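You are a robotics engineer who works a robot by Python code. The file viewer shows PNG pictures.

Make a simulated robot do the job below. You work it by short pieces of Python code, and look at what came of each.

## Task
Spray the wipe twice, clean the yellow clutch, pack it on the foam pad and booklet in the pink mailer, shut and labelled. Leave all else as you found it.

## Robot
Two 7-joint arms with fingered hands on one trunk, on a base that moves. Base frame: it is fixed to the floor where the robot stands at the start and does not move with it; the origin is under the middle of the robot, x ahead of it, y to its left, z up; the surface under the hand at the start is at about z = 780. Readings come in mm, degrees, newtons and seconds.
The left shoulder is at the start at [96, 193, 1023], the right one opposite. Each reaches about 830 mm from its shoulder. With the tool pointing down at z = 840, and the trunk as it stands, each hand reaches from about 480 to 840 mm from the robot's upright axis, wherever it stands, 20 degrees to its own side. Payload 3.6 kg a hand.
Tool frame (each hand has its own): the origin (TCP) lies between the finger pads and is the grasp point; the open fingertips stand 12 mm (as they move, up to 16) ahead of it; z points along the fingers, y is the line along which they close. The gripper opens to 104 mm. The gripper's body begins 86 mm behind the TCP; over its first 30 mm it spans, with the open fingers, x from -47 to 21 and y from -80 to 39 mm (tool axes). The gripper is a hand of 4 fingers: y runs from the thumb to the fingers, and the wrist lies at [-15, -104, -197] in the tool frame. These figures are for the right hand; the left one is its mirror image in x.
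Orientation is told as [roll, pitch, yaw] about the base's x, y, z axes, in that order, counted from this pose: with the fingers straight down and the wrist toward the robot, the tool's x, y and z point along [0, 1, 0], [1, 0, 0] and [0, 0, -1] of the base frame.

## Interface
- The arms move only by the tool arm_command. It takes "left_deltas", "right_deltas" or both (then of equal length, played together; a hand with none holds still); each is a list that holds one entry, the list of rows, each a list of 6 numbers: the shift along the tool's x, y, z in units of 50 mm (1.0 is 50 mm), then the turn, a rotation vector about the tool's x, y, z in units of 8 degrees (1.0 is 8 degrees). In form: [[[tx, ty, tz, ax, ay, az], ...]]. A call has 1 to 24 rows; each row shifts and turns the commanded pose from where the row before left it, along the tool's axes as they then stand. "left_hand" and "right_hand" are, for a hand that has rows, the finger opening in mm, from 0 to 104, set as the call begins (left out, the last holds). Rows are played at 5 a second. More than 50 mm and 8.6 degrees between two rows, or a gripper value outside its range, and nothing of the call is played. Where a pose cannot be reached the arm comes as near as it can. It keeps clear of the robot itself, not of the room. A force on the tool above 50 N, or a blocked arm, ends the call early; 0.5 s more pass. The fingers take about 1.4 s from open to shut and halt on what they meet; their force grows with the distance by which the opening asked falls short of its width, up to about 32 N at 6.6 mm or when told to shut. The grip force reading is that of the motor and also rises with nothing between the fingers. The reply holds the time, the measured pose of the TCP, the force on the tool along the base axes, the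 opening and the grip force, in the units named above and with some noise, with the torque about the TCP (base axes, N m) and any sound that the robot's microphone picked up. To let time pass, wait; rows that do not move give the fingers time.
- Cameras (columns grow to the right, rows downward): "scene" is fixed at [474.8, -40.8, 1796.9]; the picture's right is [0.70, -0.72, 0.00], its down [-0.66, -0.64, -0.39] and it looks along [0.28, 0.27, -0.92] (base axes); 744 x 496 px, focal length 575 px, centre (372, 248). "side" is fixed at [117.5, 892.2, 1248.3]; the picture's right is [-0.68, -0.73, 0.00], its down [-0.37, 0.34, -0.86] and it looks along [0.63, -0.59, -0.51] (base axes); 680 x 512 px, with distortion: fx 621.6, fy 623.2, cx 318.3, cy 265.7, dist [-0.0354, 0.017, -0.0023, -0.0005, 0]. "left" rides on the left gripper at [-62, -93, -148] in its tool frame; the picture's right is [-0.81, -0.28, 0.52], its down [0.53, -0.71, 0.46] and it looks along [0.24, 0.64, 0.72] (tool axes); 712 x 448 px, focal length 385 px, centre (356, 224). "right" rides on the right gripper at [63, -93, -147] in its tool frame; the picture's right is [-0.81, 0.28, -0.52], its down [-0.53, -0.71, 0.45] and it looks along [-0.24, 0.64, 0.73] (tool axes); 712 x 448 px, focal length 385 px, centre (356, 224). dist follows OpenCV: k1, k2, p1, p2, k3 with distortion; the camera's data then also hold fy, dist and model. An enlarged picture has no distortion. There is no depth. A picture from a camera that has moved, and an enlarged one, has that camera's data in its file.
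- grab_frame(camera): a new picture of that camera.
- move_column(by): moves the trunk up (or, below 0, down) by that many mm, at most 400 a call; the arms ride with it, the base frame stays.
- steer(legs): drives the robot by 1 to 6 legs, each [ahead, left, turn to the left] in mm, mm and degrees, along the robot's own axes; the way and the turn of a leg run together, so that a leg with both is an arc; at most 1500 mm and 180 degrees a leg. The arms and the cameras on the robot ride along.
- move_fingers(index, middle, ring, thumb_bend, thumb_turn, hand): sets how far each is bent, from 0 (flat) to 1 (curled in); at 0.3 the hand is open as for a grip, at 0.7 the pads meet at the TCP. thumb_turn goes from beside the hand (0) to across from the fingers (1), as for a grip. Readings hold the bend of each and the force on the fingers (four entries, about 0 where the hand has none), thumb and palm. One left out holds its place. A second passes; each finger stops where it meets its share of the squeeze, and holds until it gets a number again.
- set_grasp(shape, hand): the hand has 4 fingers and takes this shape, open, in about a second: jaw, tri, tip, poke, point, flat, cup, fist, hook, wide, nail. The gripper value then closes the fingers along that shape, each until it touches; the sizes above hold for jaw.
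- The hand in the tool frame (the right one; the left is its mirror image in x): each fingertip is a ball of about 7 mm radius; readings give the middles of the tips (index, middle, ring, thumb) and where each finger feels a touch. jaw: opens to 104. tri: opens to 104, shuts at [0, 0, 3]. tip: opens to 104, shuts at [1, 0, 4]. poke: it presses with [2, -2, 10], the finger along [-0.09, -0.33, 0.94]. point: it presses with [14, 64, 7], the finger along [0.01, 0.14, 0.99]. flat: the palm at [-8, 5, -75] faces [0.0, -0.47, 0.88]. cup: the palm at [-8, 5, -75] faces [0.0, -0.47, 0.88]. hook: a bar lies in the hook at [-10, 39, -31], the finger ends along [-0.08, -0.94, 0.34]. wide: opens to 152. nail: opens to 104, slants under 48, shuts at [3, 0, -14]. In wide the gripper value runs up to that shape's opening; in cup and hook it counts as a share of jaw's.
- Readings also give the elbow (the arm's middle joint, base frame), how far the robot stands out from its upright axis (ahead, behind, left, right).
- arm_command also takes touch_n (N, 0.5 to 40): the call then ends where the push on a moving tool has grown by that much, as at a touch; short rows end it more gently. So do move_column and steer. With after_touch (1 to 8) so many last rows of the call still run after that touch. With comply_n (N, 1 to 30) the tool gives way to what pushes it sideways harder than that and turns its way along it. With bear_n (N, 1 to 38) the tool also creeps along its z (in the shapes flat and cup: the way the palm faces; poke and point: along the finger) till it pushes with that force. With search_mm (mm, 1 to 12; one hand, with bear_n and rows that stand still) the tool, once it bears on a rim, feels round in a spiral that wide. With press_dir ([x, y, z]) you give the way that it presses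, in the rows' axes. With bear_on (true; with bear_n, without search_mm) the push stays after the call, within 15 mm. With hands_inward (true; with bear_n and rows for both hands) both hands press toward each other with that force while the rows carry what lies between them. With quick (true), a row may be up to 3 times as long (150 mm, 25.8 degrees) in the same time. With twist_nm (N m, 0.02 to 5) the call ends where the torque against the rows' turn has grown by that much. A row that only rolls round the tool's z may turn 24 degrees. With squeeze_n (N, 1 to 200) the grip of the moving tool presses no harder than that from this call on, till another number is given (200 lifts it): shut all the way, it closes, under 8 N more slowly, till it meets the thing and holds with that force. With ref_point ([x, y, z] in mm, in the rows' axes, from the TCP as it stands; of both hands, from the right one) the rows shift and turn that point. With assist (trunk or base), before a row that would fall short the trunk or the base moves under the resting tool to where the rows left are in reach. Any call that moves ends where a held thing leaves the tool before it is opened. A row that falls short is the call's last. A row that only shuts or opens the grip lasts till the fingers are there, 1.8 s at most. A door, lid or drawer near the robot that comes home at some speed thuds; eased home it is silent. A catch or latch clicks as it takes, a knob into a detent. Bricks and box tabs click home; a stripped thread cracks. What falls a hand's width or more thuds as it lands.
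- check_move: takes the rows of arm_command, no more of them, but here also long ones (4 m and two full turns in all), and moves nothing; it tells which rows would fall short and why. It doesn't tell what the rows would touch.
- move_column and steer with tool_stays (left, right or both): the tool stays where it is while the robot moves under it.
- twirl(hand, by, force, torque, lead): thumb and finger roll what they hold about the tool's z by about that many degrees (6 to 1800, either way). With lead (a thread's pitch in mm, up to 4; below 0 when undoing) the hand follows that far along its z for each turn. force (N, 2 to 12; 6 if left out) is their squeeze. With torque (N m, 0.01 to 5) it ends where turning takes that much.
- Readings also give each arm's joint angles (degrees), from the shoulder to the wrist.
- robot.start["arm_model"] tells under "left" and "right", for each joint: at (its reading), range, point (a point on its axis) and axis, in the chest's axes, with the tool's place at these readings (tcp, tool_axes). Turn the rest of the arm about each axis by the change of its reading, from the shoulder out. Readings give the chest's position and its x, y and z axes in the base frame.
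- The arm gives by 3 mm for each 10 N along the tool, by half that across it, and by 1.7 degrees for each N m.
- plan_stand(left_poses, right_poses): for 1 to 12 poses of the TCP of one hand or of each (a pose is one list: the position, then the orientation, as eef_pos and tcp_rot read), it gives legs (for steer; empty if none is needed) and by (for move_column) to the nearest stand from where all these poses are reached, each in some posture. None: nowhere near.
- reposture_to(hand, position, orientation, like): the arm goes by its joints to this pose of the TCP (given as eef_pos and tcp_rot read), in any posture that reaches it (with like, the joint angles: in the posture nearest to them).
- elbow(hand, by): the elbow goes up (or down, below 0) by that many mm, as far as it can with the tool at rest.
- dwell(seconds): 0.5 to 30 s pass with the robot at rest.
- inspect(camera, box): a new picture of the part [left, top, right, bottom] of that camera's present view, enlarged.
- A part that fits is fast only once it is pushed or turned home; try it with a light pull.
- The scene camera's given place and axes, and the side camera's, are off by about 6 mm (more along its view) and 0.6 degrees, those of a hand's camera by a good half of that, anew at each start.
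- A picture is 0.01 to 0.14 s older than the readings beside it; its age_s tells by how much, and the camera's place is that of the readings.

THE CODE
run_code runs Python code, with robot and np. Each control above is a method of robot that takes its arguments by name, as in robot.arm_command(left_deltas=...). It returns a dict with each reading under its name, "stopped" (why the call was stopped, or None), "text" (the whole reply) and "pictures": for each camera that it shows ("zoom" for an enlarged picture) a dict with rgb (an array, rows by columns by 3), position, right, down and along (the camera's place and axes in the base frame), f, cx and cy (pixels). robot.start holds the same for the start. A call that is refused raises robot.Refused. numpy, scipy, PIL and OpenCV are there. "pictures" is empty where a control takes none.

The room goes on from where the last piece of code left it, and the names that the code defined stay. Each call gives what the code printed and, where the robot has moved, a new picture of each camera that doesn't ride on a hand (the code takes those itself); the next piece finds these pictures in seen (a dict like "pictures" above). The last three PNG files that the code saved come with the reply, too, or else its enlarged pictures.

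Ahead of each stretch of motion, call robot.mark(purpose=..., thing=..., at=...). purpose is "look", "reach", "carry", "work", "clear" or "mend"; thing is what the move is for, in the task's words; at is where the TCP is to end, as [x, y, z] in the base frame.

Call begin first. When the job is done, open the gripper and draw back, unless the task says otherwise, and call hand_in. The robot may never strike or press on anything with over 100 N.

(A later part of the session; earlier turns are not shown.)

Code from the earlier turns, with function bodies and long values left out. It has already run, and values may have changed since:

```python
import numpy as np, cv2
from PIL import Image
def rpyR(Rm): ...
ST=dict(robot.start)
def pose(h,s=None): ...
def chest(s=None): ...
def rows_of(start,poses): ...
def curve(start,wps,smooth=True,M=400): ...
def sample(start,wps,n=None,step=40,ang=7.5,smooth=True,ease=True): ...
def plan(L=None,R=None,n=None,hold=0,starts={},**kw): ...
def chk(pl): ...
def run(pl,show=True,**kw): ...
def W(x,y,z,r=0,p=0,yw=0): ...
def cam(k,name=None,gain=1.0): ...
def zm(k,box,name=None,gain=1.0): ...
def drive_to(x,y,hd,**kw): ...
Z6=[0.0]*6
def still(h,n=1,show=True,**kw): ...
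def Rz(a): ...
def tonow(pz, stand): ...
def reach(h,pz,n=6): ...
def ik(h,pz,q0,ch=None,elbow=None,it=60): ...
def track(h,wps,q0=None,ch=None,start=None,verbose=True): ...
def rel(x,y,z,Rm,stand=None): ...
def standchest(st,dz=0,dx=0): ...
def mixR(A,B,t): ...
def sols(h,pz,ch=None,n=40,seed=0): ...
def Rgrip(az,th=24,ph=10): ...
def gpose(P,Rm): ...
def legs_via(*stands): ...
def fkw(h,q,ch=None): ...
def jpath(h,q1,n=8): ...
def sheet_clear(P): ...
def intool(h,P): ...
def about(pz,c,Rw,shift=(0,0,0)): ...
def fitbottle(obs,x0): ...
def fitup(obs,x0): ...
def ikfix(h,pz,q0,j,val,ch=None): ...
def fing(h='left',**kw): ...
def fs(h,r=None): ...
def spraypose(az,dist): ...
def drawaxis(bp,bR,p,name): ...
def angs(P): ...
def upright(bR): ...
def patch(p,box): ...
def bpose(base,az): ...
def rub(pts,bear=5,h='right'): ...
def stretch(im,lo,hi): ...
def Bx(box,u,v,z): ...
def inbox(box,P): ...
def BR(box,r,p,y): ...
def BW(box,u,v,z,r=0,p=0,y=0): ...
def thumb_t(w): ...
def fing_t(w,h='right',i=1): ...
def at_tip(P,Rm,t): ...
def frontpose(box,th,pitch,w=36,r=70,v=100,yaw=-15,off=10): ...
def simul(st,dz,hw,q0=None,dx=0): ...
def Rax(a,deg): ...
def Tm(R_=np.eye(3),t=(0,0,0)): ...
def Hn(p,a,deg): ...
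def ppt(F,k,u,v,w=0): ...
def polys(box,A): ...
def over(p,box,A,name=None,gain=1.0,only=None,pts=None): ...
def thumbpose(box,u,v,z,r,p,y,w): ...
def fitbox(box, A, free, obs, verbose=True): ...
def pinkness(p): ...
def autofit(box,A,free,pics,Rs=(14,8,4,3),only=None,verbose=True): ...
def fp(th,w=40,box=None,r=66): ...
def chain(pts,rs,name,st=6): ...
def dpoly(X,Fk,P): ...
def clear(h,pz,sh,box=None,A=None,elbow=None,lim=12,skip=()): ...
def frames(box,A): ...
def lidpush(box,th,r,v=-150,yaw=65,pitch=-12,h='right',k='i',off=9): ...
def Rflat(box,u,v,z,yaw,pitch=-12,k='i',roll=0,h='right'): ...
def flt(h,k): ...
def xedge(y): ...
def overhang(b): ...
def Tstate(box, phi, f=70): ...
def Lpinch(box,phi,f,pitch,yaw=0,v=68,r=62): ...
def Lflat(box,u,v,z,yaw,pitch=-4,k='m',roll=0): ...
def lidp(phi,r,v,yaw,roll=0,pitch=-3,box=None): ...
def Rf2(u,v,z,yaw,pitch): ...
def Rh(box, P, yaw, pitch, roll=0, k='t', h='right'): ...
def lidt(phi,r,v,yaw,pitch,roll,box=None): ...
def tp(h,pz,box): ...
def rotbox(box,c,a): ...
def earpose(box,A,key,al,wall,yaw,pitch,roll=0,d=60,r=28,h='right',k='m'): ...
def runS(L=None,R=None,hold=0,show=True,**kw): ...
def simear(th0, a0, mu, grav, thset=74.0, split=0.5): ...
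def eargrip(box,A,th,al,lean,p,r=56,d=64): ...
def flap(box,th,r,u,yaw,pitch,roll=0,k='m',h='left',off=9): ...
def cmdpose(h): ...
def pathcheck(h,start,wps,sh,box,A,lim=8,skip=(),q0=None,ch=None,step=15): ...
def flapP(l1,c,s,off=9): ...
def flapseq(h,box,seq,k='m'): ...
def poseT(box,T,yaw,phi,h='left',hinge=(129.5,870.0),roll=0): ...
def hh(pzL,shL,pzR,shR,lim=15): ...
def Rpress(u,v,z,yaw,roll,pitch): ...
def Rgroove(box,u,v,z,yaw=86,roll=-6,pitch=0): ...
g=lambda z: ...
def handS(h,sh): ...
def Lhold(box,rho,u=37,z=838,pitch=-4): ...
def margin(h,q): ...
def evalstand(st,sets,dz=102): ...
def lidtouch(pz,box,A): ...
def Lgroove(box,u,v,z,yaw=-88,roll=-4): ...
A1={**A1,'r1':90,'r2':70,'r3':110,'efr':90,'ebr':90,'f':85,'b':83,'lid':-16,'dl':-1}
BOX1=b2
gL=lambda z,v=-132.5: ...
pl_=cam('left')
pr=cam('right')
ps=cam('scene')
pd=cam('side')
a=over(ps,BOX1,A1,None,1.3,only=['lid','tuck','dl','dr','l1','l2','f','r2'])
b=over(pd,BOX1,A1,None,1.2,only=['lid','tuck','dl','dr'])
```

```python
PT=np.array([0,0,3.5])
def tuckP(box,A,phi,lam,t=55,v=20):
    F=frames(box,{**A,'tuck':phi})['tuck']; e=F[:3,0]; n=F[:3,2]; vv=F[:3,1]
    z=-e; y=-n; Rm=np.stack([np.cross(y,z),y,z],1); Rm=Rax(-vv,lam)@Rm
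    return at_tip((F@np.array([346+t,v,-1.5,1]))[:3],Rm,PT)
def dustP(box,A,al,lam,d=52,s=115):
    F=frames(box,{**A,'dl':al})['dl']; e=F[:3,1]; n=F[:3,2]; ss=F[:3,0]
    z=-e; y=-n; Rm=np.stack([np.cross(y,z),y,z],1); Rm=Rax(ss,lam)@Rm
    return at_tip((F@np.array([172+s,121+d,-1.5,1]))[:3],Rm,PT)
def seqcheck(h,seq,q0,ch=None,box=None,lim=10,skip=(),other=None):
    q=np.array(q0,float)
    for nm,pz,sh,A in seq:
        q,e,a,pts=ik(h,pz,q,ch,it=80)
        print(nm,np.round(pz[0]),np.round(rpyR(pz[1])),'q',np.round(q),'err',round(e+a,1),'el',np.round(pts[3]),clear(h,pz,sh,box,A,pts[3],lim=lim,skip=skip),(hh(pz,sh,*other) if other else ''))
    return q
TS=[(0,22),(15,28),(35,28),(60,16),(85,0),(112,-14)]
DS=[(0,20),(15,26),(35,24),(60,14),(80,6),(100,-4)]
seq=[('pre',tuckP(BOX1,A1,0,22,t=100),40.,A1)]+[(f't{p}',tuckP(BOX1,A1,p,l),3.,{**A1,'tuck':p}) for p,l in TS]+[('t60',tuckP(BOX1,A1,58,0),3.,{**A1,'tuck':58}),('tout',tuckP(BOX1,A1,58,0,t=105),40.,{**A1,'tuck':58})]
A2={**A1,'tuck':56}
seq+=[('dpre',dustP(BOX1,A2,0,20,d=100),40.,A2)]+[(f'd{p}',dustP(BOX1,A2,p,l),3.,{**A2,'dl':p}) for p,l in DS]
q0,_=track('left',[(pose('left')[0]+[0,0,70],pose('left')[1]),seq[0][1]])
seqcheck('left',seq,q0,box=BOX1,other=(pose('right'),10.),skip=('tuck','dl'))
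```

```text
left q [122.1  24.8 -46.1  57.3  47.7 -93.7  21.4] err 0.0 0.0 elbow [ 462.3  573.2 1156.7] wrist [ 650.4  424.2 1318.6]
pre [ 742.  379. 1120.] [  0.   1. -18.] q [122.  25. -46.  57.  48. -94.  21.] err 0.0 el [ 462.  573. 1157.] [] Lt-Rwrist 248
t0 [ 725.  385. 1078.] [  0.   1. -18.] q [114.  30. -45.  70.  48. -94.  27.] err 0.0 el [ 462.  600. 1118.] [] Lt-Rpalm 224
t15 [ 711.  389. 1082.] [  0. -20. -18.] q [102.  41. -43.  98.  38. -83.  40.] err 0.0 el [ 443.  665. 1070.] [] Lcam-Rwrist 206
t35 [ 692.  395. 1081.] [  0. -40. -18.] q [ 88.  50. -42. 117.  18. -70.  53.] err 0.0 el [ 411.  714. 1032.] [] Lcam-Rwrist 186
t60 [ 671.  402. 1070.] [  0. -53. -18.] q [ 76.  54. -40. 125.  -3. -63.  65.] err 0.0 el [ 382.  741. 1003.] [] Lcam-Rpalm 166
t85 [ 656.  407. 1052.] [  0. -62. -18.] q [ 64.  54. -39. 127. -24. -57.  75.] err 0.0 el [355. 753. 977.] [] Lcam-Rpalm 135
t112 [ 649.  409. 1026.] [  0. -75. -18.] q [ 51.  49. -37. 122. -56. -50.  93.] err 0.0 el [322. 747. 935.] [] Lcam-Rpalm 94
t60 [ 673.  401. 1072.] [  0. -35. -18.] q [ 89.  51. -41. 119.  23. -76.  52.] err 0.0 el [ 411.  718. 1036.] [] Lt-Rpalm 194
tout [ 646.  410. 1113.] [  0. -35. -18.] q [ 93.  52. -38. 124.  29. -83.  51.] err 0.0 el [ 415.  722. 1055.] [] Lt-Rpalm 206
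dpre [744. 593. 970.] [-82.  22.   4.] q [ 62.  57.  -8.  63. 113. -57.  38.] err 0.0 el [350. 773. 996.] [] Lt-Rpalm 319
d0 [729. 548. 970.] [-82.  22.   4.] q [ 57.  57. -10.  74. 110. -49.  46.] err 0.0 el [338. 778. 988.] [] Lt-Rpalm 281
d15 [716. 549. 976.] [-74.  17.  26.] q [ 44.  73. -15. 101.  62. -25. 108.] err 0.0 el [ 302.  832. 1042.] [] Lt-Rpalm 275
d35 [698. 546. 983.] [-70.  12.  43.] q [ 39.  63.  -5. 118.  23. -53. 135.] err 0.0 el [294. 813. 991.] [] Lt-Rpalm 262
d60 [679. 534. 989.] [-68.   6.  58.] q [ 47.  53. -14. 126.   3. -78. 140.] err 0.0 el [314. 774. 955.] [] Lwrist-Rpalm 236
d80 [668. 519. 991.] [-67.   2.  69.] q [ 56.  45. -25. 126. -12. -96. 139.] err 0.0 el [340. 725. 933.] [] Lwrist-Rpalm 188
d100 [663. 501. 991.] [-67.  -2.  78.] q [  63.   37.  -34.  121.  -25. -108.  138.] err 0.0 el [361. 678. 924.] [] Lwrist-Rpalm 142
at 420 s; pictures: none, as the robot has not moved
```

```python
pre=tuckP(BOX1,A1,0,22,t=104)
st=cmdpose('left'); st=(st[0]-[0,0,4],st[1]); p0,R0=pose('left')
wps=[(p0+[0,8,60],R0),(np.array([560,390,1075.]),mixR(R0,pre[1],0.5)),(pre[0]+[-25,8,14],mixR(R0,pre[1],0.93)),pre]
q=np.array(ST['left_joint angles'],float)
for pz in sample((p0,R0),wps,ease=False,step=20):
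    q,e,a,pts=ik('left',pz,q,it=20); c=clear('left',pz,40.,BOX1,A1,pts[3],lim=14); print(np.round(pz[0]),c,hh(pz,40.,pose('right'),10.))
```

```text
[463. 306. 897.] [] Lr-Rpalm 14
[463. 309. 917.] [] Lr-Rpalm 12
[463. 312. 936.] [] Lr-Rpalm 15
[464. 318. 955.] [] Lr-Rpalm 23
[469. 326. 973.] [] Lr-Rpalm 36
[475. 335. 989.] [] Lr-Rpalm 52
[ 484.  345. 1004.] [] Lm-Rpalm 68
[ 494.  356. 1017.] [] Lm-Rpalm 83
[ 506.  366. 1030.] [] Li-Rpalm 98
[ 518.  375. 1042.] [] Li-Rwrist 112
[ 532.  383. 1054.] [] Li-Rwrist 124
[ 547.  388. 1066.] [] Li-Rwrist 136
[ 563.  390. 1077.] [] Li-Rwrist 148
[ 580.  390. 1088.] [] Li-Rwrist 158
[ 597.  390. 1098.] [] Li-Rwrist 170
[ 615.  390. 1108.] [] Li-Rwrist 182
[ 633.  389. 1116.] [] Li-Rwrist 195
[ 651.  389. 1123.] [] Li-Rwrist 209
[ 670.  389. 1129.] [] Li-Rwrist 223
[ 689.  388. 1134.] [] Li-Rwrist 238
[ 709.  387. 1137.] [] Lt-Rwrist 247
[ 728.  385. 1134.] [] Lt-Rwrist 252
[ 744.  379. 1123.] [] Lt-Rwrist 250
at 420 s; pictures: none, as the robot has not moved
```

```python
robot.mark(purpose='reach',thing='pink mailer: tuck flap, to crease it',at=[float(x) for x in pre[0]])
r=fing('right',thumb_bend=0.86)
pR,RR=pose('right')
pl=plan(L=wps,starts={'left':st},step=42,ang=7.8)
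n=len(pl['left_deltas'][0]); rr=[Z6]*n; rr=[list(x) for x in rr]
dn=rows_of((pR,RR),[(pR-[0,0,3.0],RR)])[0]; rr[1]=dn
pl['right_deltas']=[rr]
t=chk(pl)['text']
if t.startswith('every'): run(pl,left_hand=40)
fs('left'); fs('right')
```

```text
t 421.3 tips [[6.8, 22.5, 7.2], [-11.8, 16.2, 4.8], [-28.7, 12.3, -0.1], [3.1, 2.4, -2.2]] bend [0.56, 0.62, 0.67, 0.72, 1.0] ff [5.3, 7.1, 6.8, 0.0, 22.0, 0.1] touch [[8.9, 16.7, 5.7], [-10.7, 11.3, 5.3], [-27.8, 7.0, -0.5], [1.9, 6.2, -1.4]] F [1.53, -4.65, -0.15] {}
15 rows: every row is in reach
left fingertips at the last pose, as now bent (base frame): [[743.0, 372.0, 1117.0], [753.0, 386.0, 1116.0], [759.0, 401.0, 1120.0], [750.0, 378.0, 1119.0]]
right fingertips at the last pose, as now bent (base frame): [[517.0, 304.0, 817.0], [536.0, 298.0, 819.0], [553.0, 294.0, 824.0], [521.0, 284.0, 825.0]]
t 424.7 stopped None base [8.7, 418.4, -20.8] chest [68.8, 399.3, 1138.9]
  left [746.9, 377.5, 1119.0] [1.0, 2.1, -17.6] F [0.4, -0.2, -0.1] w 38.1 g 0.0 ff [0.0, 0.0, 0.0, 0.0, 0.0, 0.0] q [123.3, 22.9, -46.3, 54.0, 46.6, -94.2, 19.9] el [464.3, 565.1, 1159.1]
  right [523.8, 282.3, 824.5] [0.0, -4.9, 89.6] F [-0.3, 0.5, 0.4] w 7.6 g 22.3 ff [6.2, 9.9, 6.5, 0.1, 21.4, 0.1] q [105.3, 16.5, -85.3, 65.4, 115.8, -66.7, -71.9] el [272.0, 51.1, 1045.1]
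  extra {'right_touch': [[8.1, 24.3, 5.0], [-7.0, 17.6, 5.4], [-26.5, 9.3, 0.5], [3.6, 12.5, -4.4]], "left joints allow a turn about the tool's z of": [40.0, -60.0], "right joints allow a turn about the tool's z of": [40.0, -40.0], 'stops so far': 1}
t 424.7 tips [[-6.4, 26.7, 4.2], [11.2, 26.9, 4.2], [27.8, 28.2, 0.3], [0.3, -27.8, 3.4]] bend [0.54, 0.54, 0.55, 0.56, 1.0] ff [0.0, 0.0, 0.0, 0.0, 0.0, 0.0] touch None F None {}
t 424.7 tips [[6.2, 27.3, 6.8], [-9.0, 20.8, 4.5], [-28.0, 12.7, 1.6], [5.9, 8.4, -4.1]] bend [0.52, 0.59, 0.65, 0.76, 1.0] ff [6.2, 9.9, 6.5, 0.1, 21.4, 0.1] touch [[8.1, 24.3, 5.0], [-7.0, 17.6, 5.4], [-26.5, 9.3, 0.5], [3.6, 12.5, -4.4]] F None {}
at 425 s; pictures: scene, side
```

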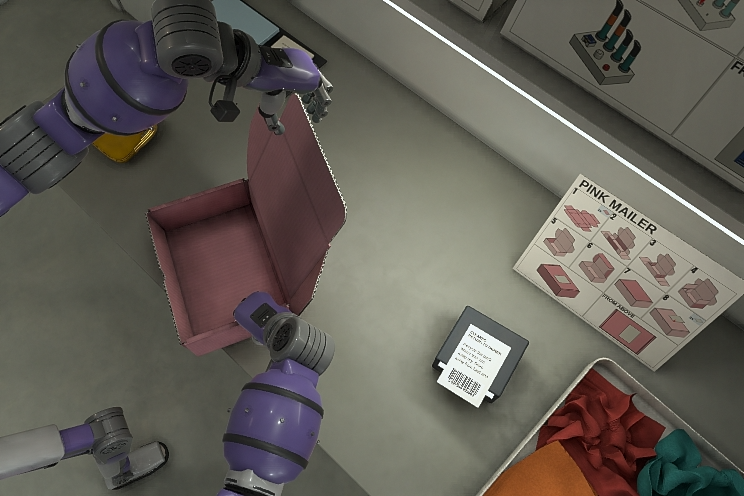

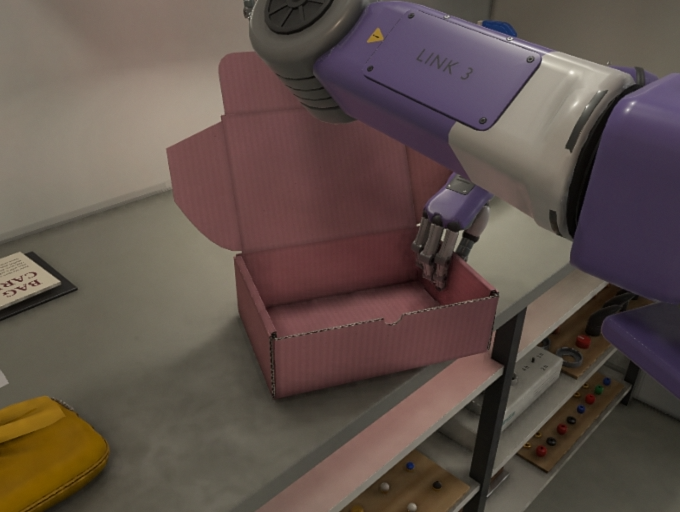

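```python
ps=cam('scene'); pd=cam('side'); pl_=cam('left')
B2,A2=autofit(BOX1,A1,['x','y','yaw','lid','roll','f'],[ps,pd],only=['lid','tuck','dl','f','l1','l2','base'])
a=over(ps,B2,A2,None,1.3,only=['lid','tuck','dl','dr','l1','l2','f','r2','r1']); b=over(pd,B2,A2,None,1.2,only=['lid','tuck','dl','dr','f','l1','l2','r2'])
Image.fromarray(a[60:400,120:400]).resize((840,1020),Image.LANCZOS).save('a.png'); Image.fromarray(b[30:430,140:540]).resize((1000,1000),Image.LANCZOS).save('b.png')
over(pl_,B2,A2,'c.png',1.2,only=['lid','tuck','dl','dr','l2','r2'])
```

```text
{'x': 554.1, 'y': 429.3, 'yaw': -24.4, 'lid': -20.3, 'roll': 0.1, 'f': 85.0} n 179 med 0.78 {'dl': 24, 'base': 34, 'lid': 3, 'f': 39, 'tuck': 35, 'l1': 29, 'l2': 15}
at 425 s; pictures: a.png, b.png, c.png
```

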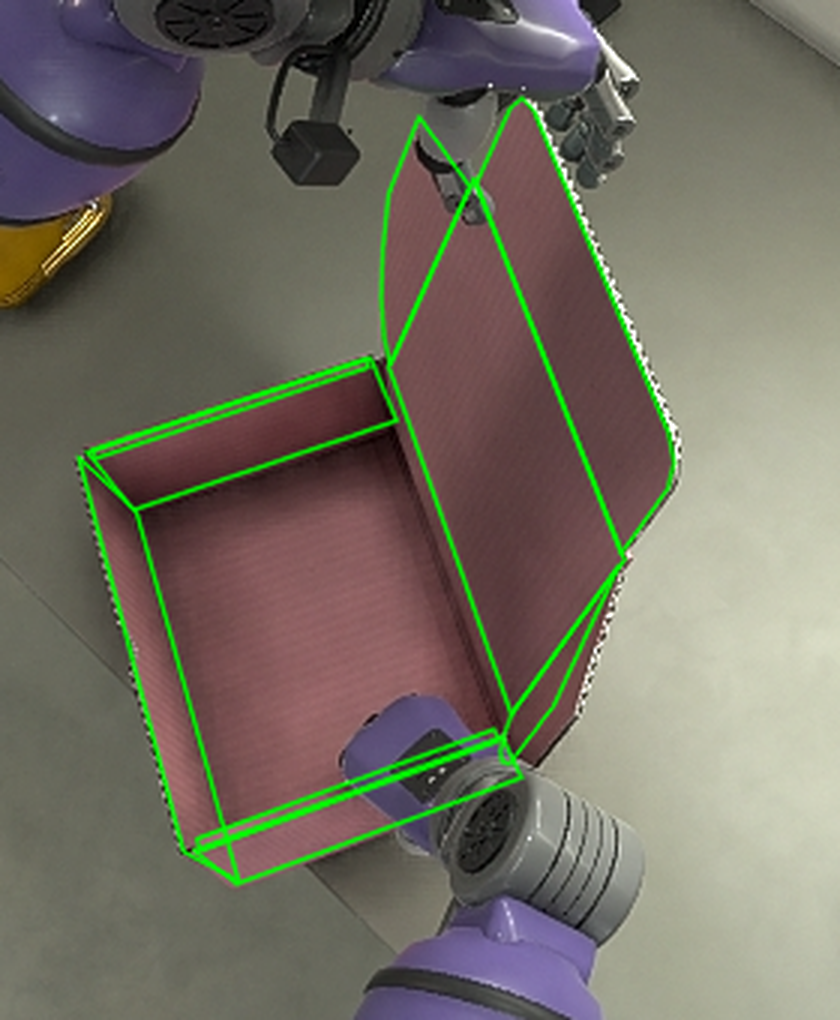

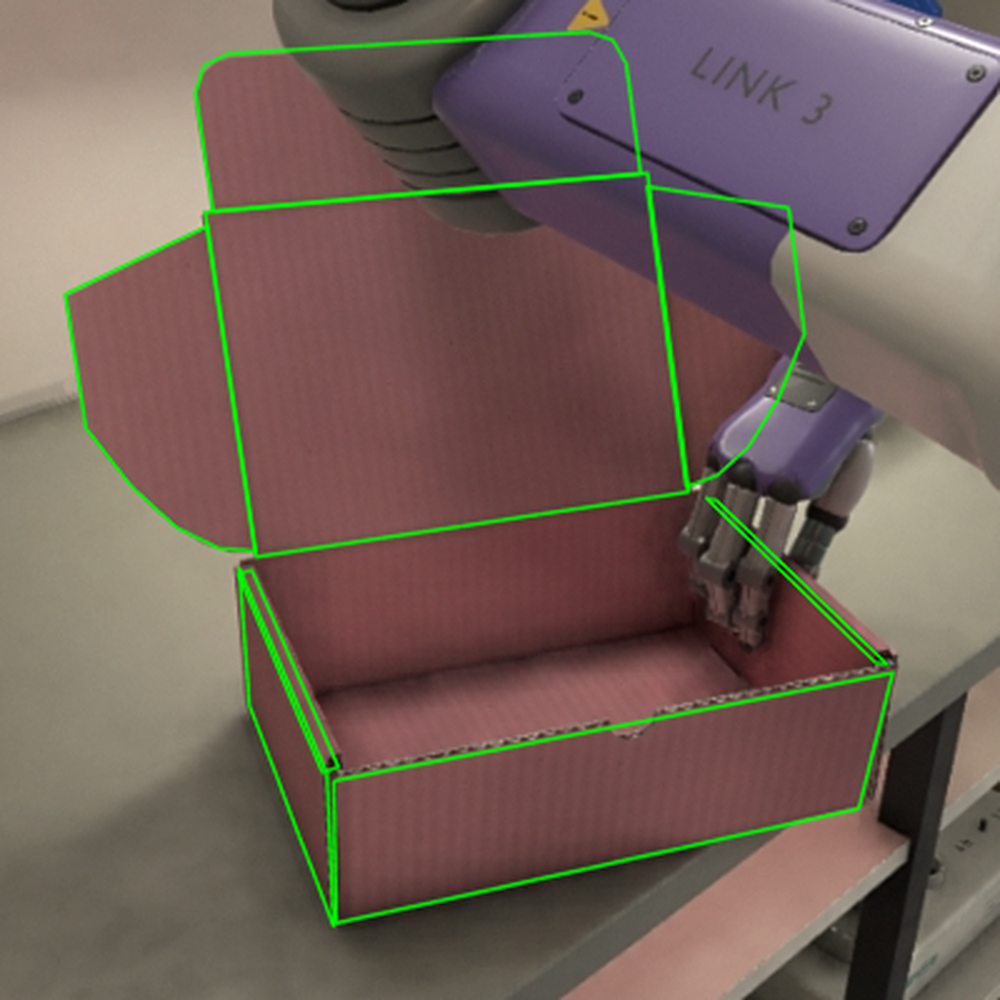

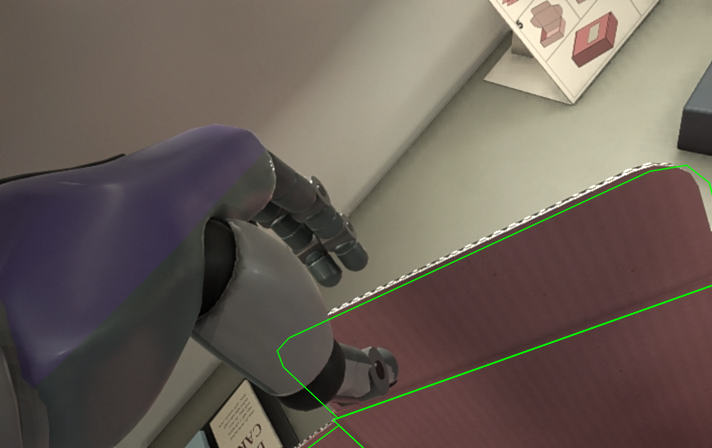

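```python
B3,A3=autofit(B2,A2,['x','y','yaw','lid','roll','pitch','dz','f','dr'],[ps,pd,pl_],Rs=(6,4,3),only=['lid','tuck','dl','dr','f','l1','l2','base'])
a=over(ps,B3,A3,None,1.3,only=['lid','tuck','dl','dr','l1','l2','f','r2','r1']); b=over(pd,B3,A3,None,1.2,only=['lid','tuck','dl','dr','f','l1','l2','r2'])
Image.fromarray(a[60:400,120:400]).resize((840,1020),Image.LANCZOS).save('a.png'); Image.fromarray(b[30:430,140:540]).resize((1000,1000),Image.LANCZOS).save('b.png')
z=zm('side',[215,220,535,420],'c.png',1.4)
for B_,A_ in((B2,A2),(B3,A3)):
    F=frames(B_,A_); print([np.round(ppt(F,'tuck',*g),1) for g in((346,20,-1.5),(423,20,-1.5),(423,-50,-1.5))],np.round(ppt(F,'lid',172,0,-1.5),1))
```

```text
{'x': 551.7, 'y': 430.1, 'yaw': -24.4, 'lid': -19.6, 'roll': 0.0, 'pitch': -1.2, 'dz': 2.3, 'f': 86.3, 'dr': 30.8} n 203 med 0.79 {'dr': 10, 'dl': 24, 'base': 34, 'lid': 3, 'f': 41, 'tuck': 50, 'l1': 28, 'l2': 13}
[array([ 725.2,  373.1, 1018.5]), array([ 757.4,  358.4, 1086.9]), array([ 728.4,  294.6, 1086.8])] [644.3 388.2 863.9]
[array([ 725.5,  373.2, 1018.2]), array([ 758.1,  358.4, 1086.3]), array([ 729.2,  294.7, 1086.3])] [643.4 388.5 864.2]
at 425 s; pictures: a.png, b.png, c.png
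```

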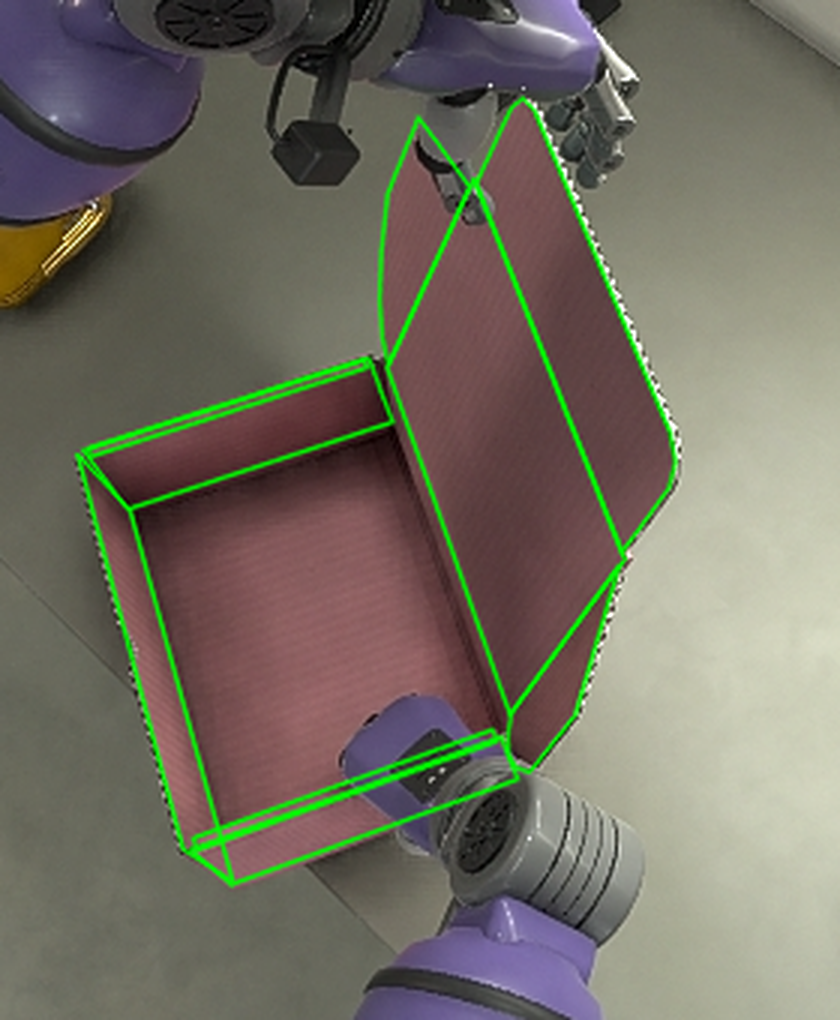

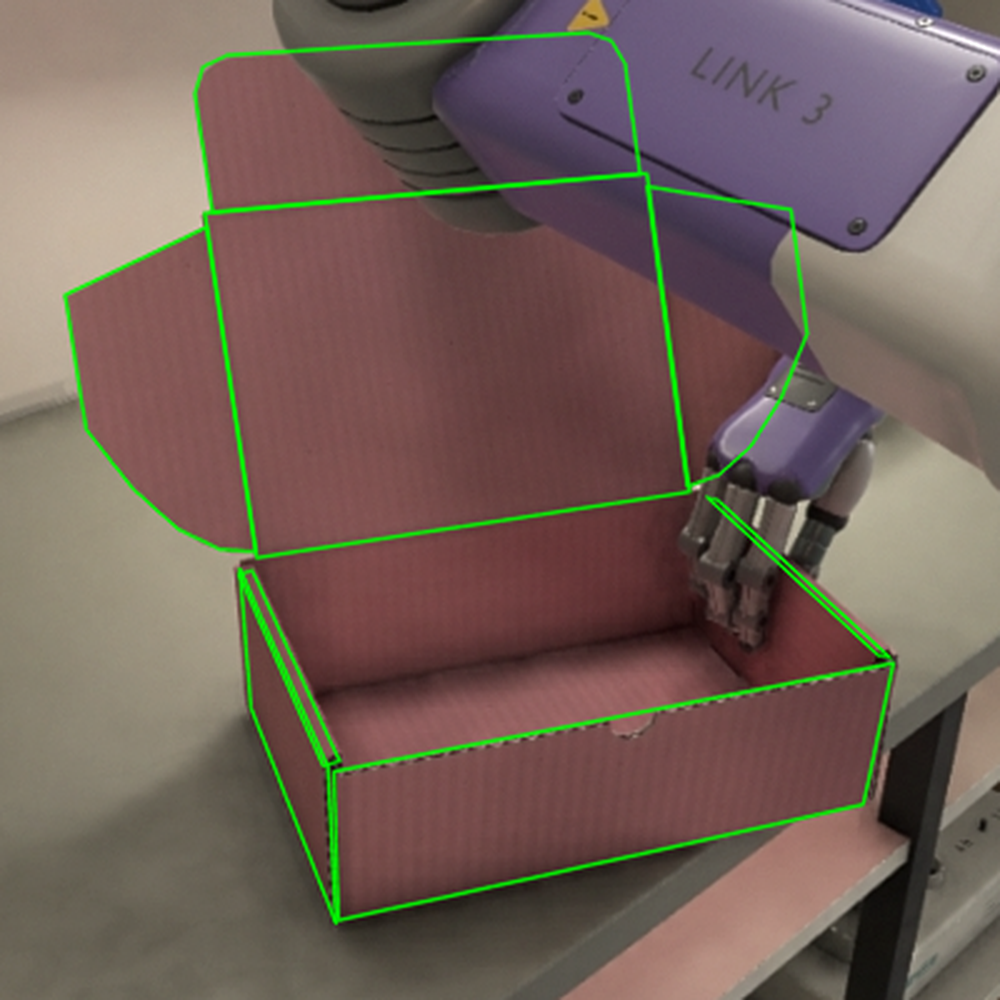

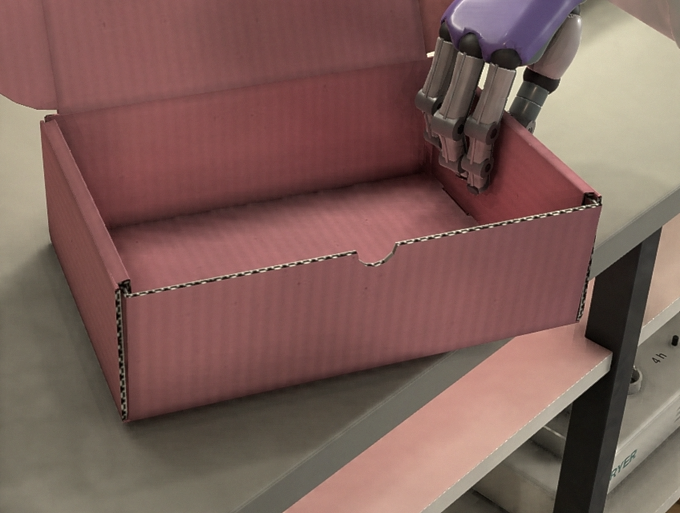

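```python
g0=tuckP(B3,A3,0,22,t=55,v=25)
wps=[tuckP(B3,A3,0,22,t=92,v=28),g0]
q=np.array(ST['left_joint angles'],float)
for pz in sample(pose('left'),wps,ease=False,step=10):
    q,e,a,pts=ik('left',pz,q,it=20); c=clear('left',pz,40.,B3,A3,pts[3],lim=14); print(np.round(pz[0]),c,np.round(q))
pl=plan(L=wps,step=25); n=len(pl['left_deltas'][0]); pR,RR=pose('right')
rr=[list(Z6) for _ in range(n)]; rr[0]=rows_of((pR,RR),[(pR-[0,0,4.0],RR)])[0]; pl['right_deltas']=[rr]
robot.mark(purpose='reach',thing='pink mailer: tuck flap, to crease it',at=[float(x) for x in g0[0]])
t=chk(pl)['text']
if t.startswith('every'):
    run(pl); fs('left'); fs('right')
    pl_=cam('left','c.png',1.2)
```

```text
[ 754.  373. 1118.] [] [125.  21. -47.  48.  47. -92.  16.]
[ 761.  368. 1115.] [] [127.  18. -47.  41.  47. -90.  12.]
[ 767.  364. 1109.] [] [128.  15. -47.  33.  48. -87.   8.]
[ 768.  363. 1101.] [] [129.  14. -46.  29.  49. -86.   4.]
[ 765.  363. 1093.] [] [126.  16. -46.  34.  49. -87.   6.]
[ 761.  364. 1085.] [] [124.  18. -46.  40.  49. -88.   8.]
[ 756.  365. 1077.] [] [122.  20. -46.  45.  49. -89.  10.]
[ 751.  367. 1070.] [] [120.  21. -46.  49.  50. -90.  12.]
4 rows: every row is in reach
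left fingertips at the last pose, as now bent (base frame): [[773.0, 350.0, 1064.0], [780.0, 365.0, 1064.0], [788.0, 380.0, 1068.0], [726.0, 378.0, 1070.0]]
right fingertips at the last pose, as now bent (base frame): [[517.0, 310.0, 815.0], [533.0, 303.0, 815.0], [552.0, 295.0, 819.0], [518.0, 290.0, 823.0]]
t 426.0 stopped None base [8.7, 418.4, -20.8] chest [69.7, 400.1, 1139.5]
  left [752.5, 366.9, 1068.9] [0.4, 5.4, -24.3] F [0.2, -1.0, -1.0] w 38.1 g 0.0 ff [0.0, 0.1, 0.0, 0.1, 0.0, 0.1] q [119.4, 21.3, -45.2, 49.4, 48.8, -90.3, 12.2] el [464.7, 555.8, 1140.1]
  right [523.7, 282.6, 822.2] [-0.1, -4.9, 89.8] F [-1.5, -0.2, 6.1] w 7.6 g 24.1 ff [6.7, 10.1, 7.7, 0.0, 23.9, 0.2] q [104.9, 16.4, -85.1, 64.9, 115.8, -66.7, -72.6] el [272.4, 52.8, 1045.7]
  extra {'right_touch': [[7.4, 23.8, 5.1], [-6.8, 16.8, 5.1], [-26.6, 8.0, 0.0], [3.6, 11.7, -3.9]], "left joints allow a turn about the tool's z of": [30.0, -60.0], "right joints allow a turn about the tool's z of": [40.0, -40.0], 'stops so far': 1}
t 426.0 tips [[-6.4, 26.7, 4.2], [11.2, 26.9, 4.2], [27.8, 28.2, 0.3], [0.3, -27.8, 3.4]] bend [0.54, 0.54, 0.55, 0.56, 1.0] ff [0.0, 0.1, 0.0, 0.1, 0.0, 0.1] touch None F None {}
t 426.0 tips [[6.2, 27.3, 6.8], [-9.0, 20.8, 4.5], [-28.8, 12.3, -0.6], [5.9, 8.4, -4.1]] bend [0.52, 0.59, 0.66, 0.76, 1.0] ff [6.7, 10.1, 7.7, 0.0, 23.9, 0.2] touch [[7.4, 23.8, 5.1], [-6.8, 16.8, 5.1], [-26.6, 8.0, 0.0], [3.6, 11.7, -3.9]] F None {}
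at 426 s; pictures: scene, side, c.png
```

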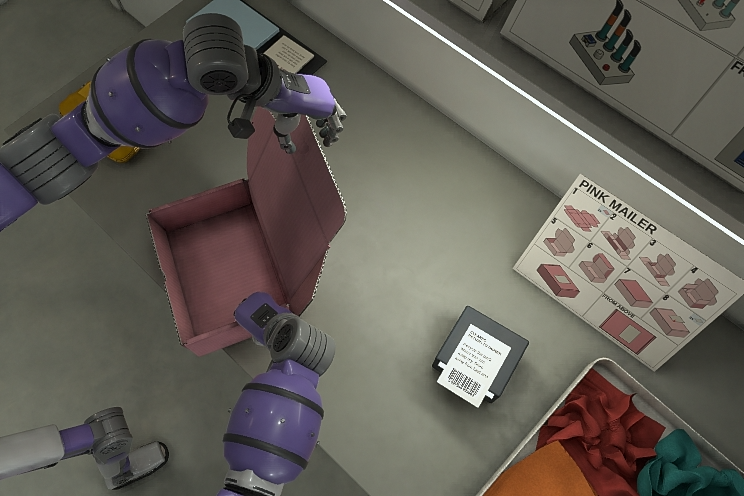

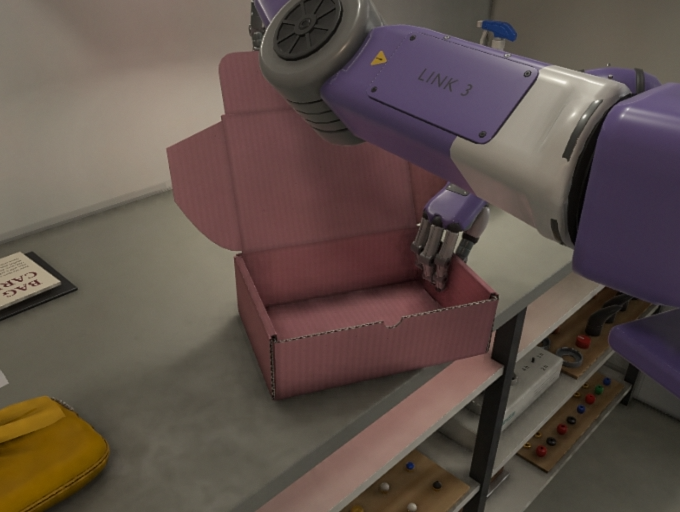

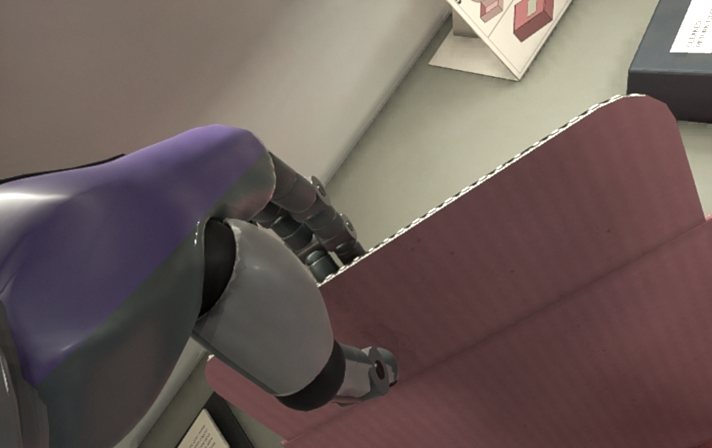

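```python
robot.mark(purpose='work',thing='pink mailer: crease the tuck flap',at=[float(x) for x in tuckP(B3,A3,112,-10,v=25)[0]])
still('left',1,left_hand=0); fs('left')
lamT=lambda p: np.interp(p,[0,15,35,60,85,115],[22,28,28,18,4,-10])
S=[tuckP(B3,A3,p,lamT(p),v=25) for p in (3,8,14,20,27,34,40)]
pl={'left_deltas':[rows_of(cmdpose('left'),S)+[Z6]*2]}
if abs(np.array(ST['left_wrist_force'])).max()<8 and ST['left_grasp_force']>10:
    t=chk(pl)['text']
    if t.startswith('every'): run(pl); fs('left'); fs('right')
pl_=cam('left','c.png',1.2)
```

```text
t 427.7 stopped None base [8.7, 418.4, -20.8] chest [69.7, 399.9, 1139.5]
  left [752.5, 366.5, 1069.4] [0.4, 5.4, -24.4] F [0.5, -0.2, 0.2] w 0.0 g 28.4 ff [1.2, 0.7, 1.7, 0.0, 3.2, 0.0] q [119.6, 21.1, -45.2, 49.1, 48.8, -90.3, 12.0] el [464.8, 553.1, 1142.4]
  right [523.7, 282.6, 822.2] [-0.1, -5.0, 89.8] F [-2.1, 0.0, 5.8] w 7.6 g 24.8 ff [6.5, 10.1, 7.9, 0.0, 23.9, 0.2] q [104.9, 16.4, -85.1, 65.0, 115.8, -66.6, -72.6] el [272.4, 52.8, 1045.7]
  extra {'left_mean force': [0.12, 0.03, 0.08], 'left_touch': [[-5.6, 0.9, 1.6], [10.9, -0.1, 1.7], [28.0, 1.5, -0.4], [-0.4, -4.5, 5.3]], 'right_mean force': [-1.61, 0.17, 5.92], 'right_touch': [[8.7, 23.4, 4.3], [-6.8, 17.5, 4.5], [-27.3, 9.7, -0.1], [3.8, 11.3, -4.4]], "left joints allow a turn about the tool's z of": [30.0, -60.0], 'stops so far': 1}
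t 427.7 tips [[-5.6, 5.8, 3.9], [11.2, 6.3, 4.0], [28.2, 7.2, 1.2], [-0.4, -9.8, 3.5]] bend [0.7, 0.7, 0.7, 0.7, 1.0] ff [1.2, 0.7, 1.7, 0.0, 3.2, 0.0] touch [[-5.6, 0.9, 1.6], [10.9, -0.1, 1.7], [28.0, 1.5, -0.4], [-0.4, -4.5, 5.3]] F [0.12, 0.03, 0.08] {}
9 rows: every row is in reach
left fingertips at the last pose, as now bent (base frame): [[718.0, 375.0, 1077.0], [725.0, 390.0, 1077.0], [731.0, 406.0, 1080.0], [709.0, 385.0, 1067.0]]
t 429.6 stopped None base [8.7, 418.4, -20.8] chest [70.1, 399.1, 1139.5]
  left [713.6, 383.2, 1075.8] [-0.2, -37.6, -24.5] F [-0.7, 1.1, 0.5] w 0.0 g 32.1 ff [21.5, 7.5, 6.1, 0.0, 36.0, 0.0] q [88.6, 47.6, -38.5, 109.4, 27.2, -62.8, 42.5] el [420.0, 704.8, 1026.1]
  right [525.7, 281.2, 821.2] [-0.5, -5.2, 89.4] F [0.9, -0.4, 5.3] w 7.5 g 24.9 ff [7.5, 10.7, 8.0, 0.0, 24.0, 0.0] q [105.9, 16.8, -86.6, 65.4, 117.4, -65.4, -72.8] el [271.5, 51.0, 1047.3]
  extra {'left_mean force': [-1.07, 1.45, -0.46], 'left_touch': [[-6.2, 2.1, 1.8], [9.4, 2.7, 2.1], [28.1, 3.2, -0.5], [-0.4, -3.6, 5.2]], 'right_mean force': [0.56, -0.36, 4.85], 'right_touch': [[8.2, 24.3, 5.1], [-7.5, 17.2, 4.8], [-28.5, 9.2, -0.6], [3.2, 11.6, -3.9]], "left joints allow a turn about the tool's z of": [200.0, -80.0], 'stops so far': 1}
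t 429.6 tips [[-5.7, 4.6, 3.8], [8.8, 5.4, 2.8], [28.2, 7.2, 1.2], [0.2, -7.0, 3.7]] bend [0.7, 0.7, 0.7, 0.72, 1.0] ff [21.5, 7.5, 6.1, 0.0, 36.0, 0.0] touch [[-6.2, 2.1, 1.8], [9.4, 2.7, 2.1], [28.1, 3.2, -0.5], [-0.4, -3.6, 5.2]] F [-1.07, 1.45, -0.46] {}
t 429.6 tips [[5.7, 28.2, 5.8], [-9.0, 20.8, 4.5], [-28.8, 12.3, -0.6], [5.9, 8.4, -4.1]] bend [0.53, 0.59, 0.66, 0.76, 1.0] ff [7.5, 10.7, 8.0, 0.0, 24.0, 0.0] touch [[8.2, 24.3, 5.1], [-7.5, 17.2, 4.8], [-28.5, 9.2, -0.6], [3.2, 11.6, -3.9]] F [0.56, -0.36, 4.85] {}
at 430 s; pictures: scene, side, c.png
```

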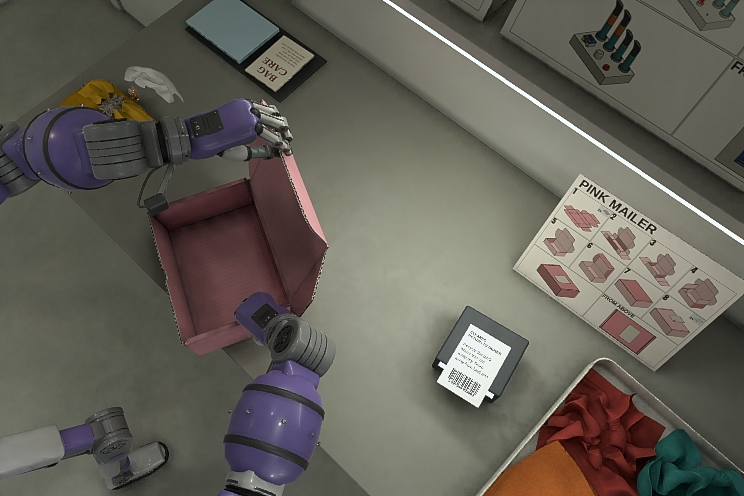

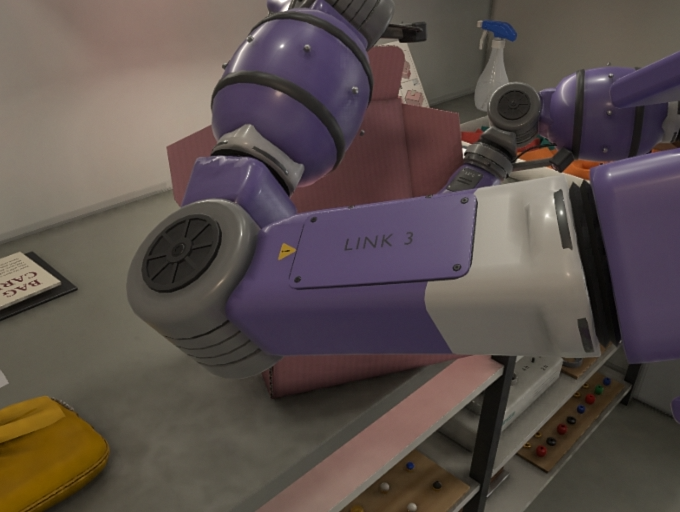

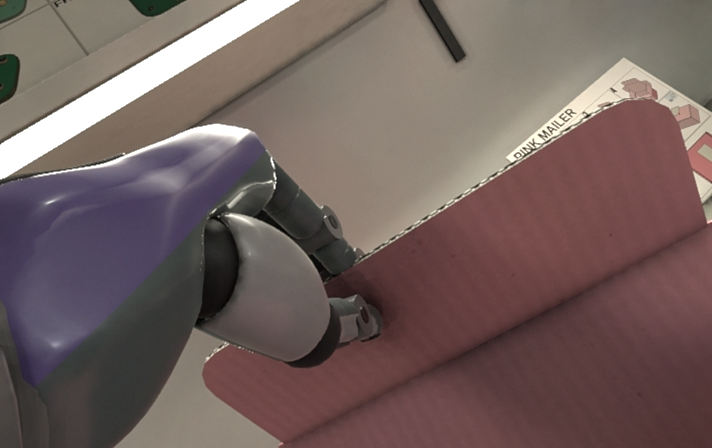

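```python
ps=cam('scene'); pd=cam('side')
B4,A4=autofit(B3,{**A3,'tuck':38},['lid','tuck'],[ps,pd,pl_],Rs=(8,4,3),only=['lid','tuck','dl','dr'])
S=[tuckP(B3,A3,p,lamT(p),v=25) for p in (47,57,68,79,90,100,109,115)]
pl={'left_deltas':[rows_of(cmdpose('left'),S)+[Z6]*2]}
seqcheck('left',[('e',S[-1],3.,{**A3,'tuck':115})],ST['left_joint angles'],box=B3,other=(pose('right'),10.),skip=('tuck',),lim=25)
t=chk(pl)['text']
if t.startswith('every') and abs(A4['tuck']-40)<10: run(pl); fs('left'); fs('right')
pl_=cam('left','c.png',1.2)
```

```text
{'lid': -19.1, 'tuck': 37.5} n 81 med 1.63 {'lid': 16, 'dl': 11, 'dr': 18, 'tuck': 36}
e [ 674.  402. 1022.] [  0. -77. -24.] q [ 41.  27. -10. 114. -56. -16.  80.] err 0.0 el [275. 675. 859.] [] Lcam-Rpalm 97
10 rows: every row is in reach
left fingertips at the last pose, as now bent (base frame): [[676.0, 395.0, 1026.0], [682.0, 409.0, 1027.0], [688.0, 427.0, 1029.0], [676.0, 402.0, 1015.0]]
t 431.7 stopped None base [8.7, 418.4, -20.8] chest [68.6, 398.8, 1139.2]
  left [673.7, 401.5, 1025.1] [1.8, -77.8, -26.1] F [1.4, -2.3, 6.8] w 0.0 g 31.8 ff [22.1, 9.6, 4.5, 0.0, 29.3, 0.1] q [41.3, 26.9, -10.1, 113.9, -55.8, -15.9, 79.5] el [277.4, 674.0, 857.8]
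  right [525.7, 281.0, 821.3] [-0.5, -5.2, 89.4] F [1.1, -0.7, 5.5] w 7.5 g 25.4 ff [7.3, 10.9, 8.0, 0.1, 23.7, 0.0] q [105.7, 16.7, -86.7, 65.2, 117.3, -65.3, -72.9] el [274.8, 53.5, 1051.6]
  extra {'left_mean force': [1.46, -1.38, 5.78], 'left_touch': [[-7.6, 2.4, 4.5], [8.1, 2.3, 5.0], [26.8, 1.4, 0.2], [-0.7, -1.0, 1.6]], 'right_mean force': [0.42, -0.24, 4.71], 'right_touch': [[8.4, 24.0, 5.0], [-6.5, 17.2, 4.7], [-26.8, 9.1, 0.8], [4.1, 11.8, -4.3]], "left joints allow a turn about the tool's z of": [290.0, -80.0], 'stops so far': 1}
t 431.7 tips [[-5.7, 4.6, 3.8], [9.0, 5.0, 2.2], [26.8, 4.1, -1.3], [-1.2, -5.9, 2.9]] bend [0.7, 0.71, 0.71, 0.72, 1.0] ff [22.1, 9.6, 4.5, 0.0, 29.3, 0.1] touch [[-7.6, 2.4, 4.5], [8.1, 2.3, 5.0], [26.8, 1.4, 0.2], [-0.7, -1.0, 1.6]] F [1.46, -1.38, 5.78] {}
t 431.7 tips [[5.7, 28.2, 5.8], [-9.0, 20.8, 4.5], [-28.8, 12.3, -0.6], [5.9, 8.4, -4.1]] bend [0.53, 0.59, 0.66, 0.76, 1.0] ff [7.3, 10.9, 8.0, 0.1, 23.7, 0.0] touch [[8.4, 24.0, 5.0], [-6.5, 17.2, 4.7], [-26.8, 9.1, 0.8], [4.1, 11.8, -4.3]] F [0.42, -0.24, 4.71] {}
at 432 s; pictures: scene, side, c.png
```

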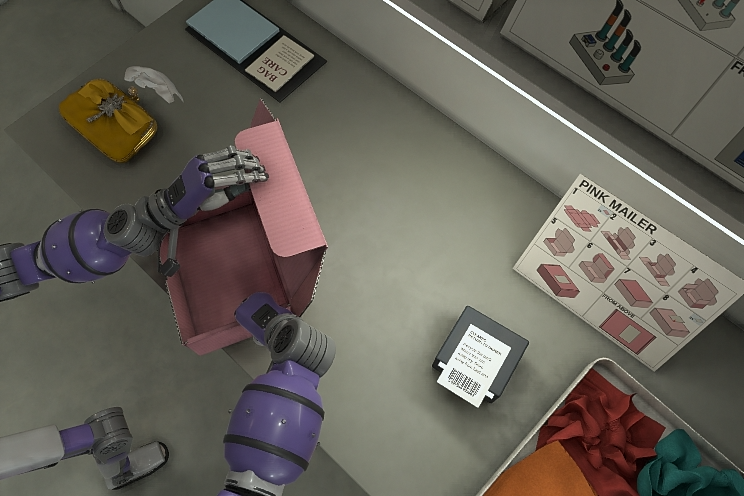

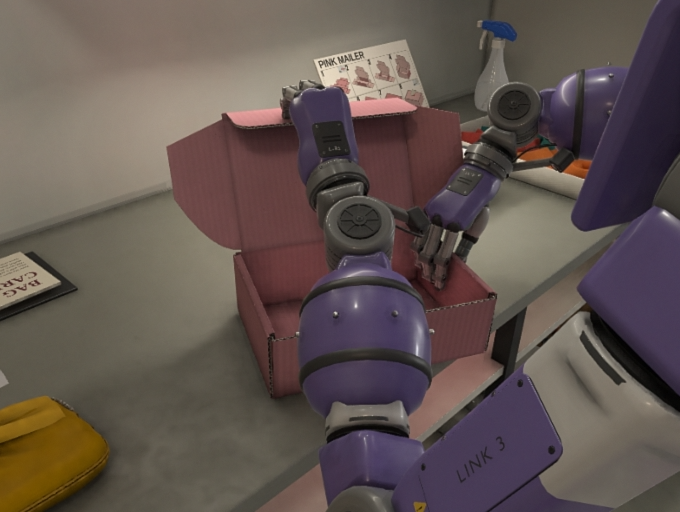

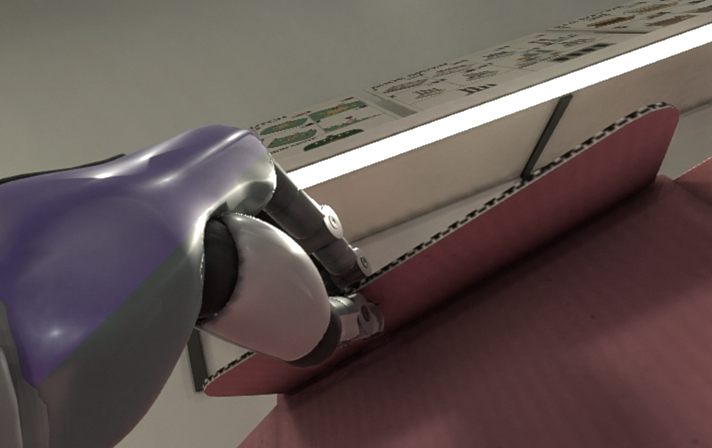

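```python
ps=cam('scene'); pd=cam('side')
B4,A4=autofit(B3,{**A3,'tuck':110},['lid','tuck'],[ps,pd,pl_],Rs=(8,4,3),only=['lid','tuck','dl','dr'])
a=over(ps,B4,A4,None,1.3,only=['lid','tuck','dl','dr'])
Image.fromarray(a[60:400,120:400]).resize((840,1020),Image.LANCZOS).save('a.png'); over(pl_,B4,A4,'b.png',1.2,only=['lid','tuck','dl','dr'])
A5={**A3,'tuck':55}
seq=[(f't{p}',tuckP(B3,A3,p,l,v=25),3.,{**A3,'tuck':p}) for p,l in((100,-6),(80,0),(58,4))]+[('out',tuckP(B3,A3,56,6,t=102,v=35),40.,A5)]
seq+=[('dpre',dustP(B3,A5,0,20,d=100),40.,A5)]+[(f'd{p}',dustP(B3,A5,p,l),3.,{**A5,'dl':p}) for p,l in DS]
seqcheck('left',seq,ST['left_joint angles'],box=B3,other=(pose('right'),10.),skip=('tuck','dl'),lim=25)
```

```text
{'lid': -19.4, 'tuck': 111.6} n 107 med 1.11 {'lid': 20, 'dl': 24, 'dr': 16, 'tuck': 47}
t100 [ 677.  401. 1036.] [  0. -66. -24.] q [ 52.  45. -24. 120. -28. -36.  70.] err 0.0 el [329. 735. 927.] [] Lcam-Rpalm 125
t80 [ 685.  397. 1054.] [  0. -52. -24.] q [ 70.  53. -34. 121.   2. -50.  59.] err 0.0 el [374. 745. 989.] [] Lcam-Rpalm 167
t58 [ 700.  390. 1069.] [  0. -34. -24.] q [ 91.  50. -42. 111.  30. -65.  45.] err 0.0 el [ 416.  717. 1040.] [] Lcam-Rwrist 204
out [ 686.  408. 1111.] [  0. -34. -24.] q [ 95.  53. -39. 114.  37. -70.  43.] err 0.0 el [ 416.  728. 1061.] [] Lt-Rpalm 225
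dpre [784. 571. 967.] [-80.  26.  -2.] q [ 91.  46. -21.  29. 106. -73.  26.] err 0.0 el [ 424.  704. 1042.] [] Lt-Rpalm 325
d0 [764. 527. 967.] [-80.  26.  -2.] q [ 78.  49. -20.  53. 107. -64.  39.] err 0.0 el [ 397.  727. 1007.] [] Lt-Rpalm 288
d15 [751. 531. 973.] [-71.  21.  20.] q [ 65.  65. -26.  87.  82. -37.  81.] err 0.0 el [ 346.  796. 1024.] [] Lt-Rpalm 282
d35 [734. 529. 981.] [-66.  14.  38.] q [ 59.  67. -25. 106.  38. -47. 126.] err 0.0 el [ 333.  807. 1026.] [] Lt-Rpalm 270
d60 [714. 519. 989.] [-63.   7.  51.] q [ 61.  60. -26. 117.  16. -71. 138.] err 0.0 el [ 346.  783. 1000.] [] Lt-Rpalm 247
d80 [702. 505. 991.] [-62.   2.  62.] q [ 67.  51. -33. 120.   2. -90. 140.] err 0.0 el [368. 742. 976.] [] Lwrist-Rpalm 203
d100 [694. 488. 991.] [-62.  -3.  71.] q [  72.   43.  -41.  117.  -11. -103.  140.] err 0.0 el [387. 697. 962.] [] Lwrist-Rpalm 158
at 432 s; pictures: a.png, b.png
```

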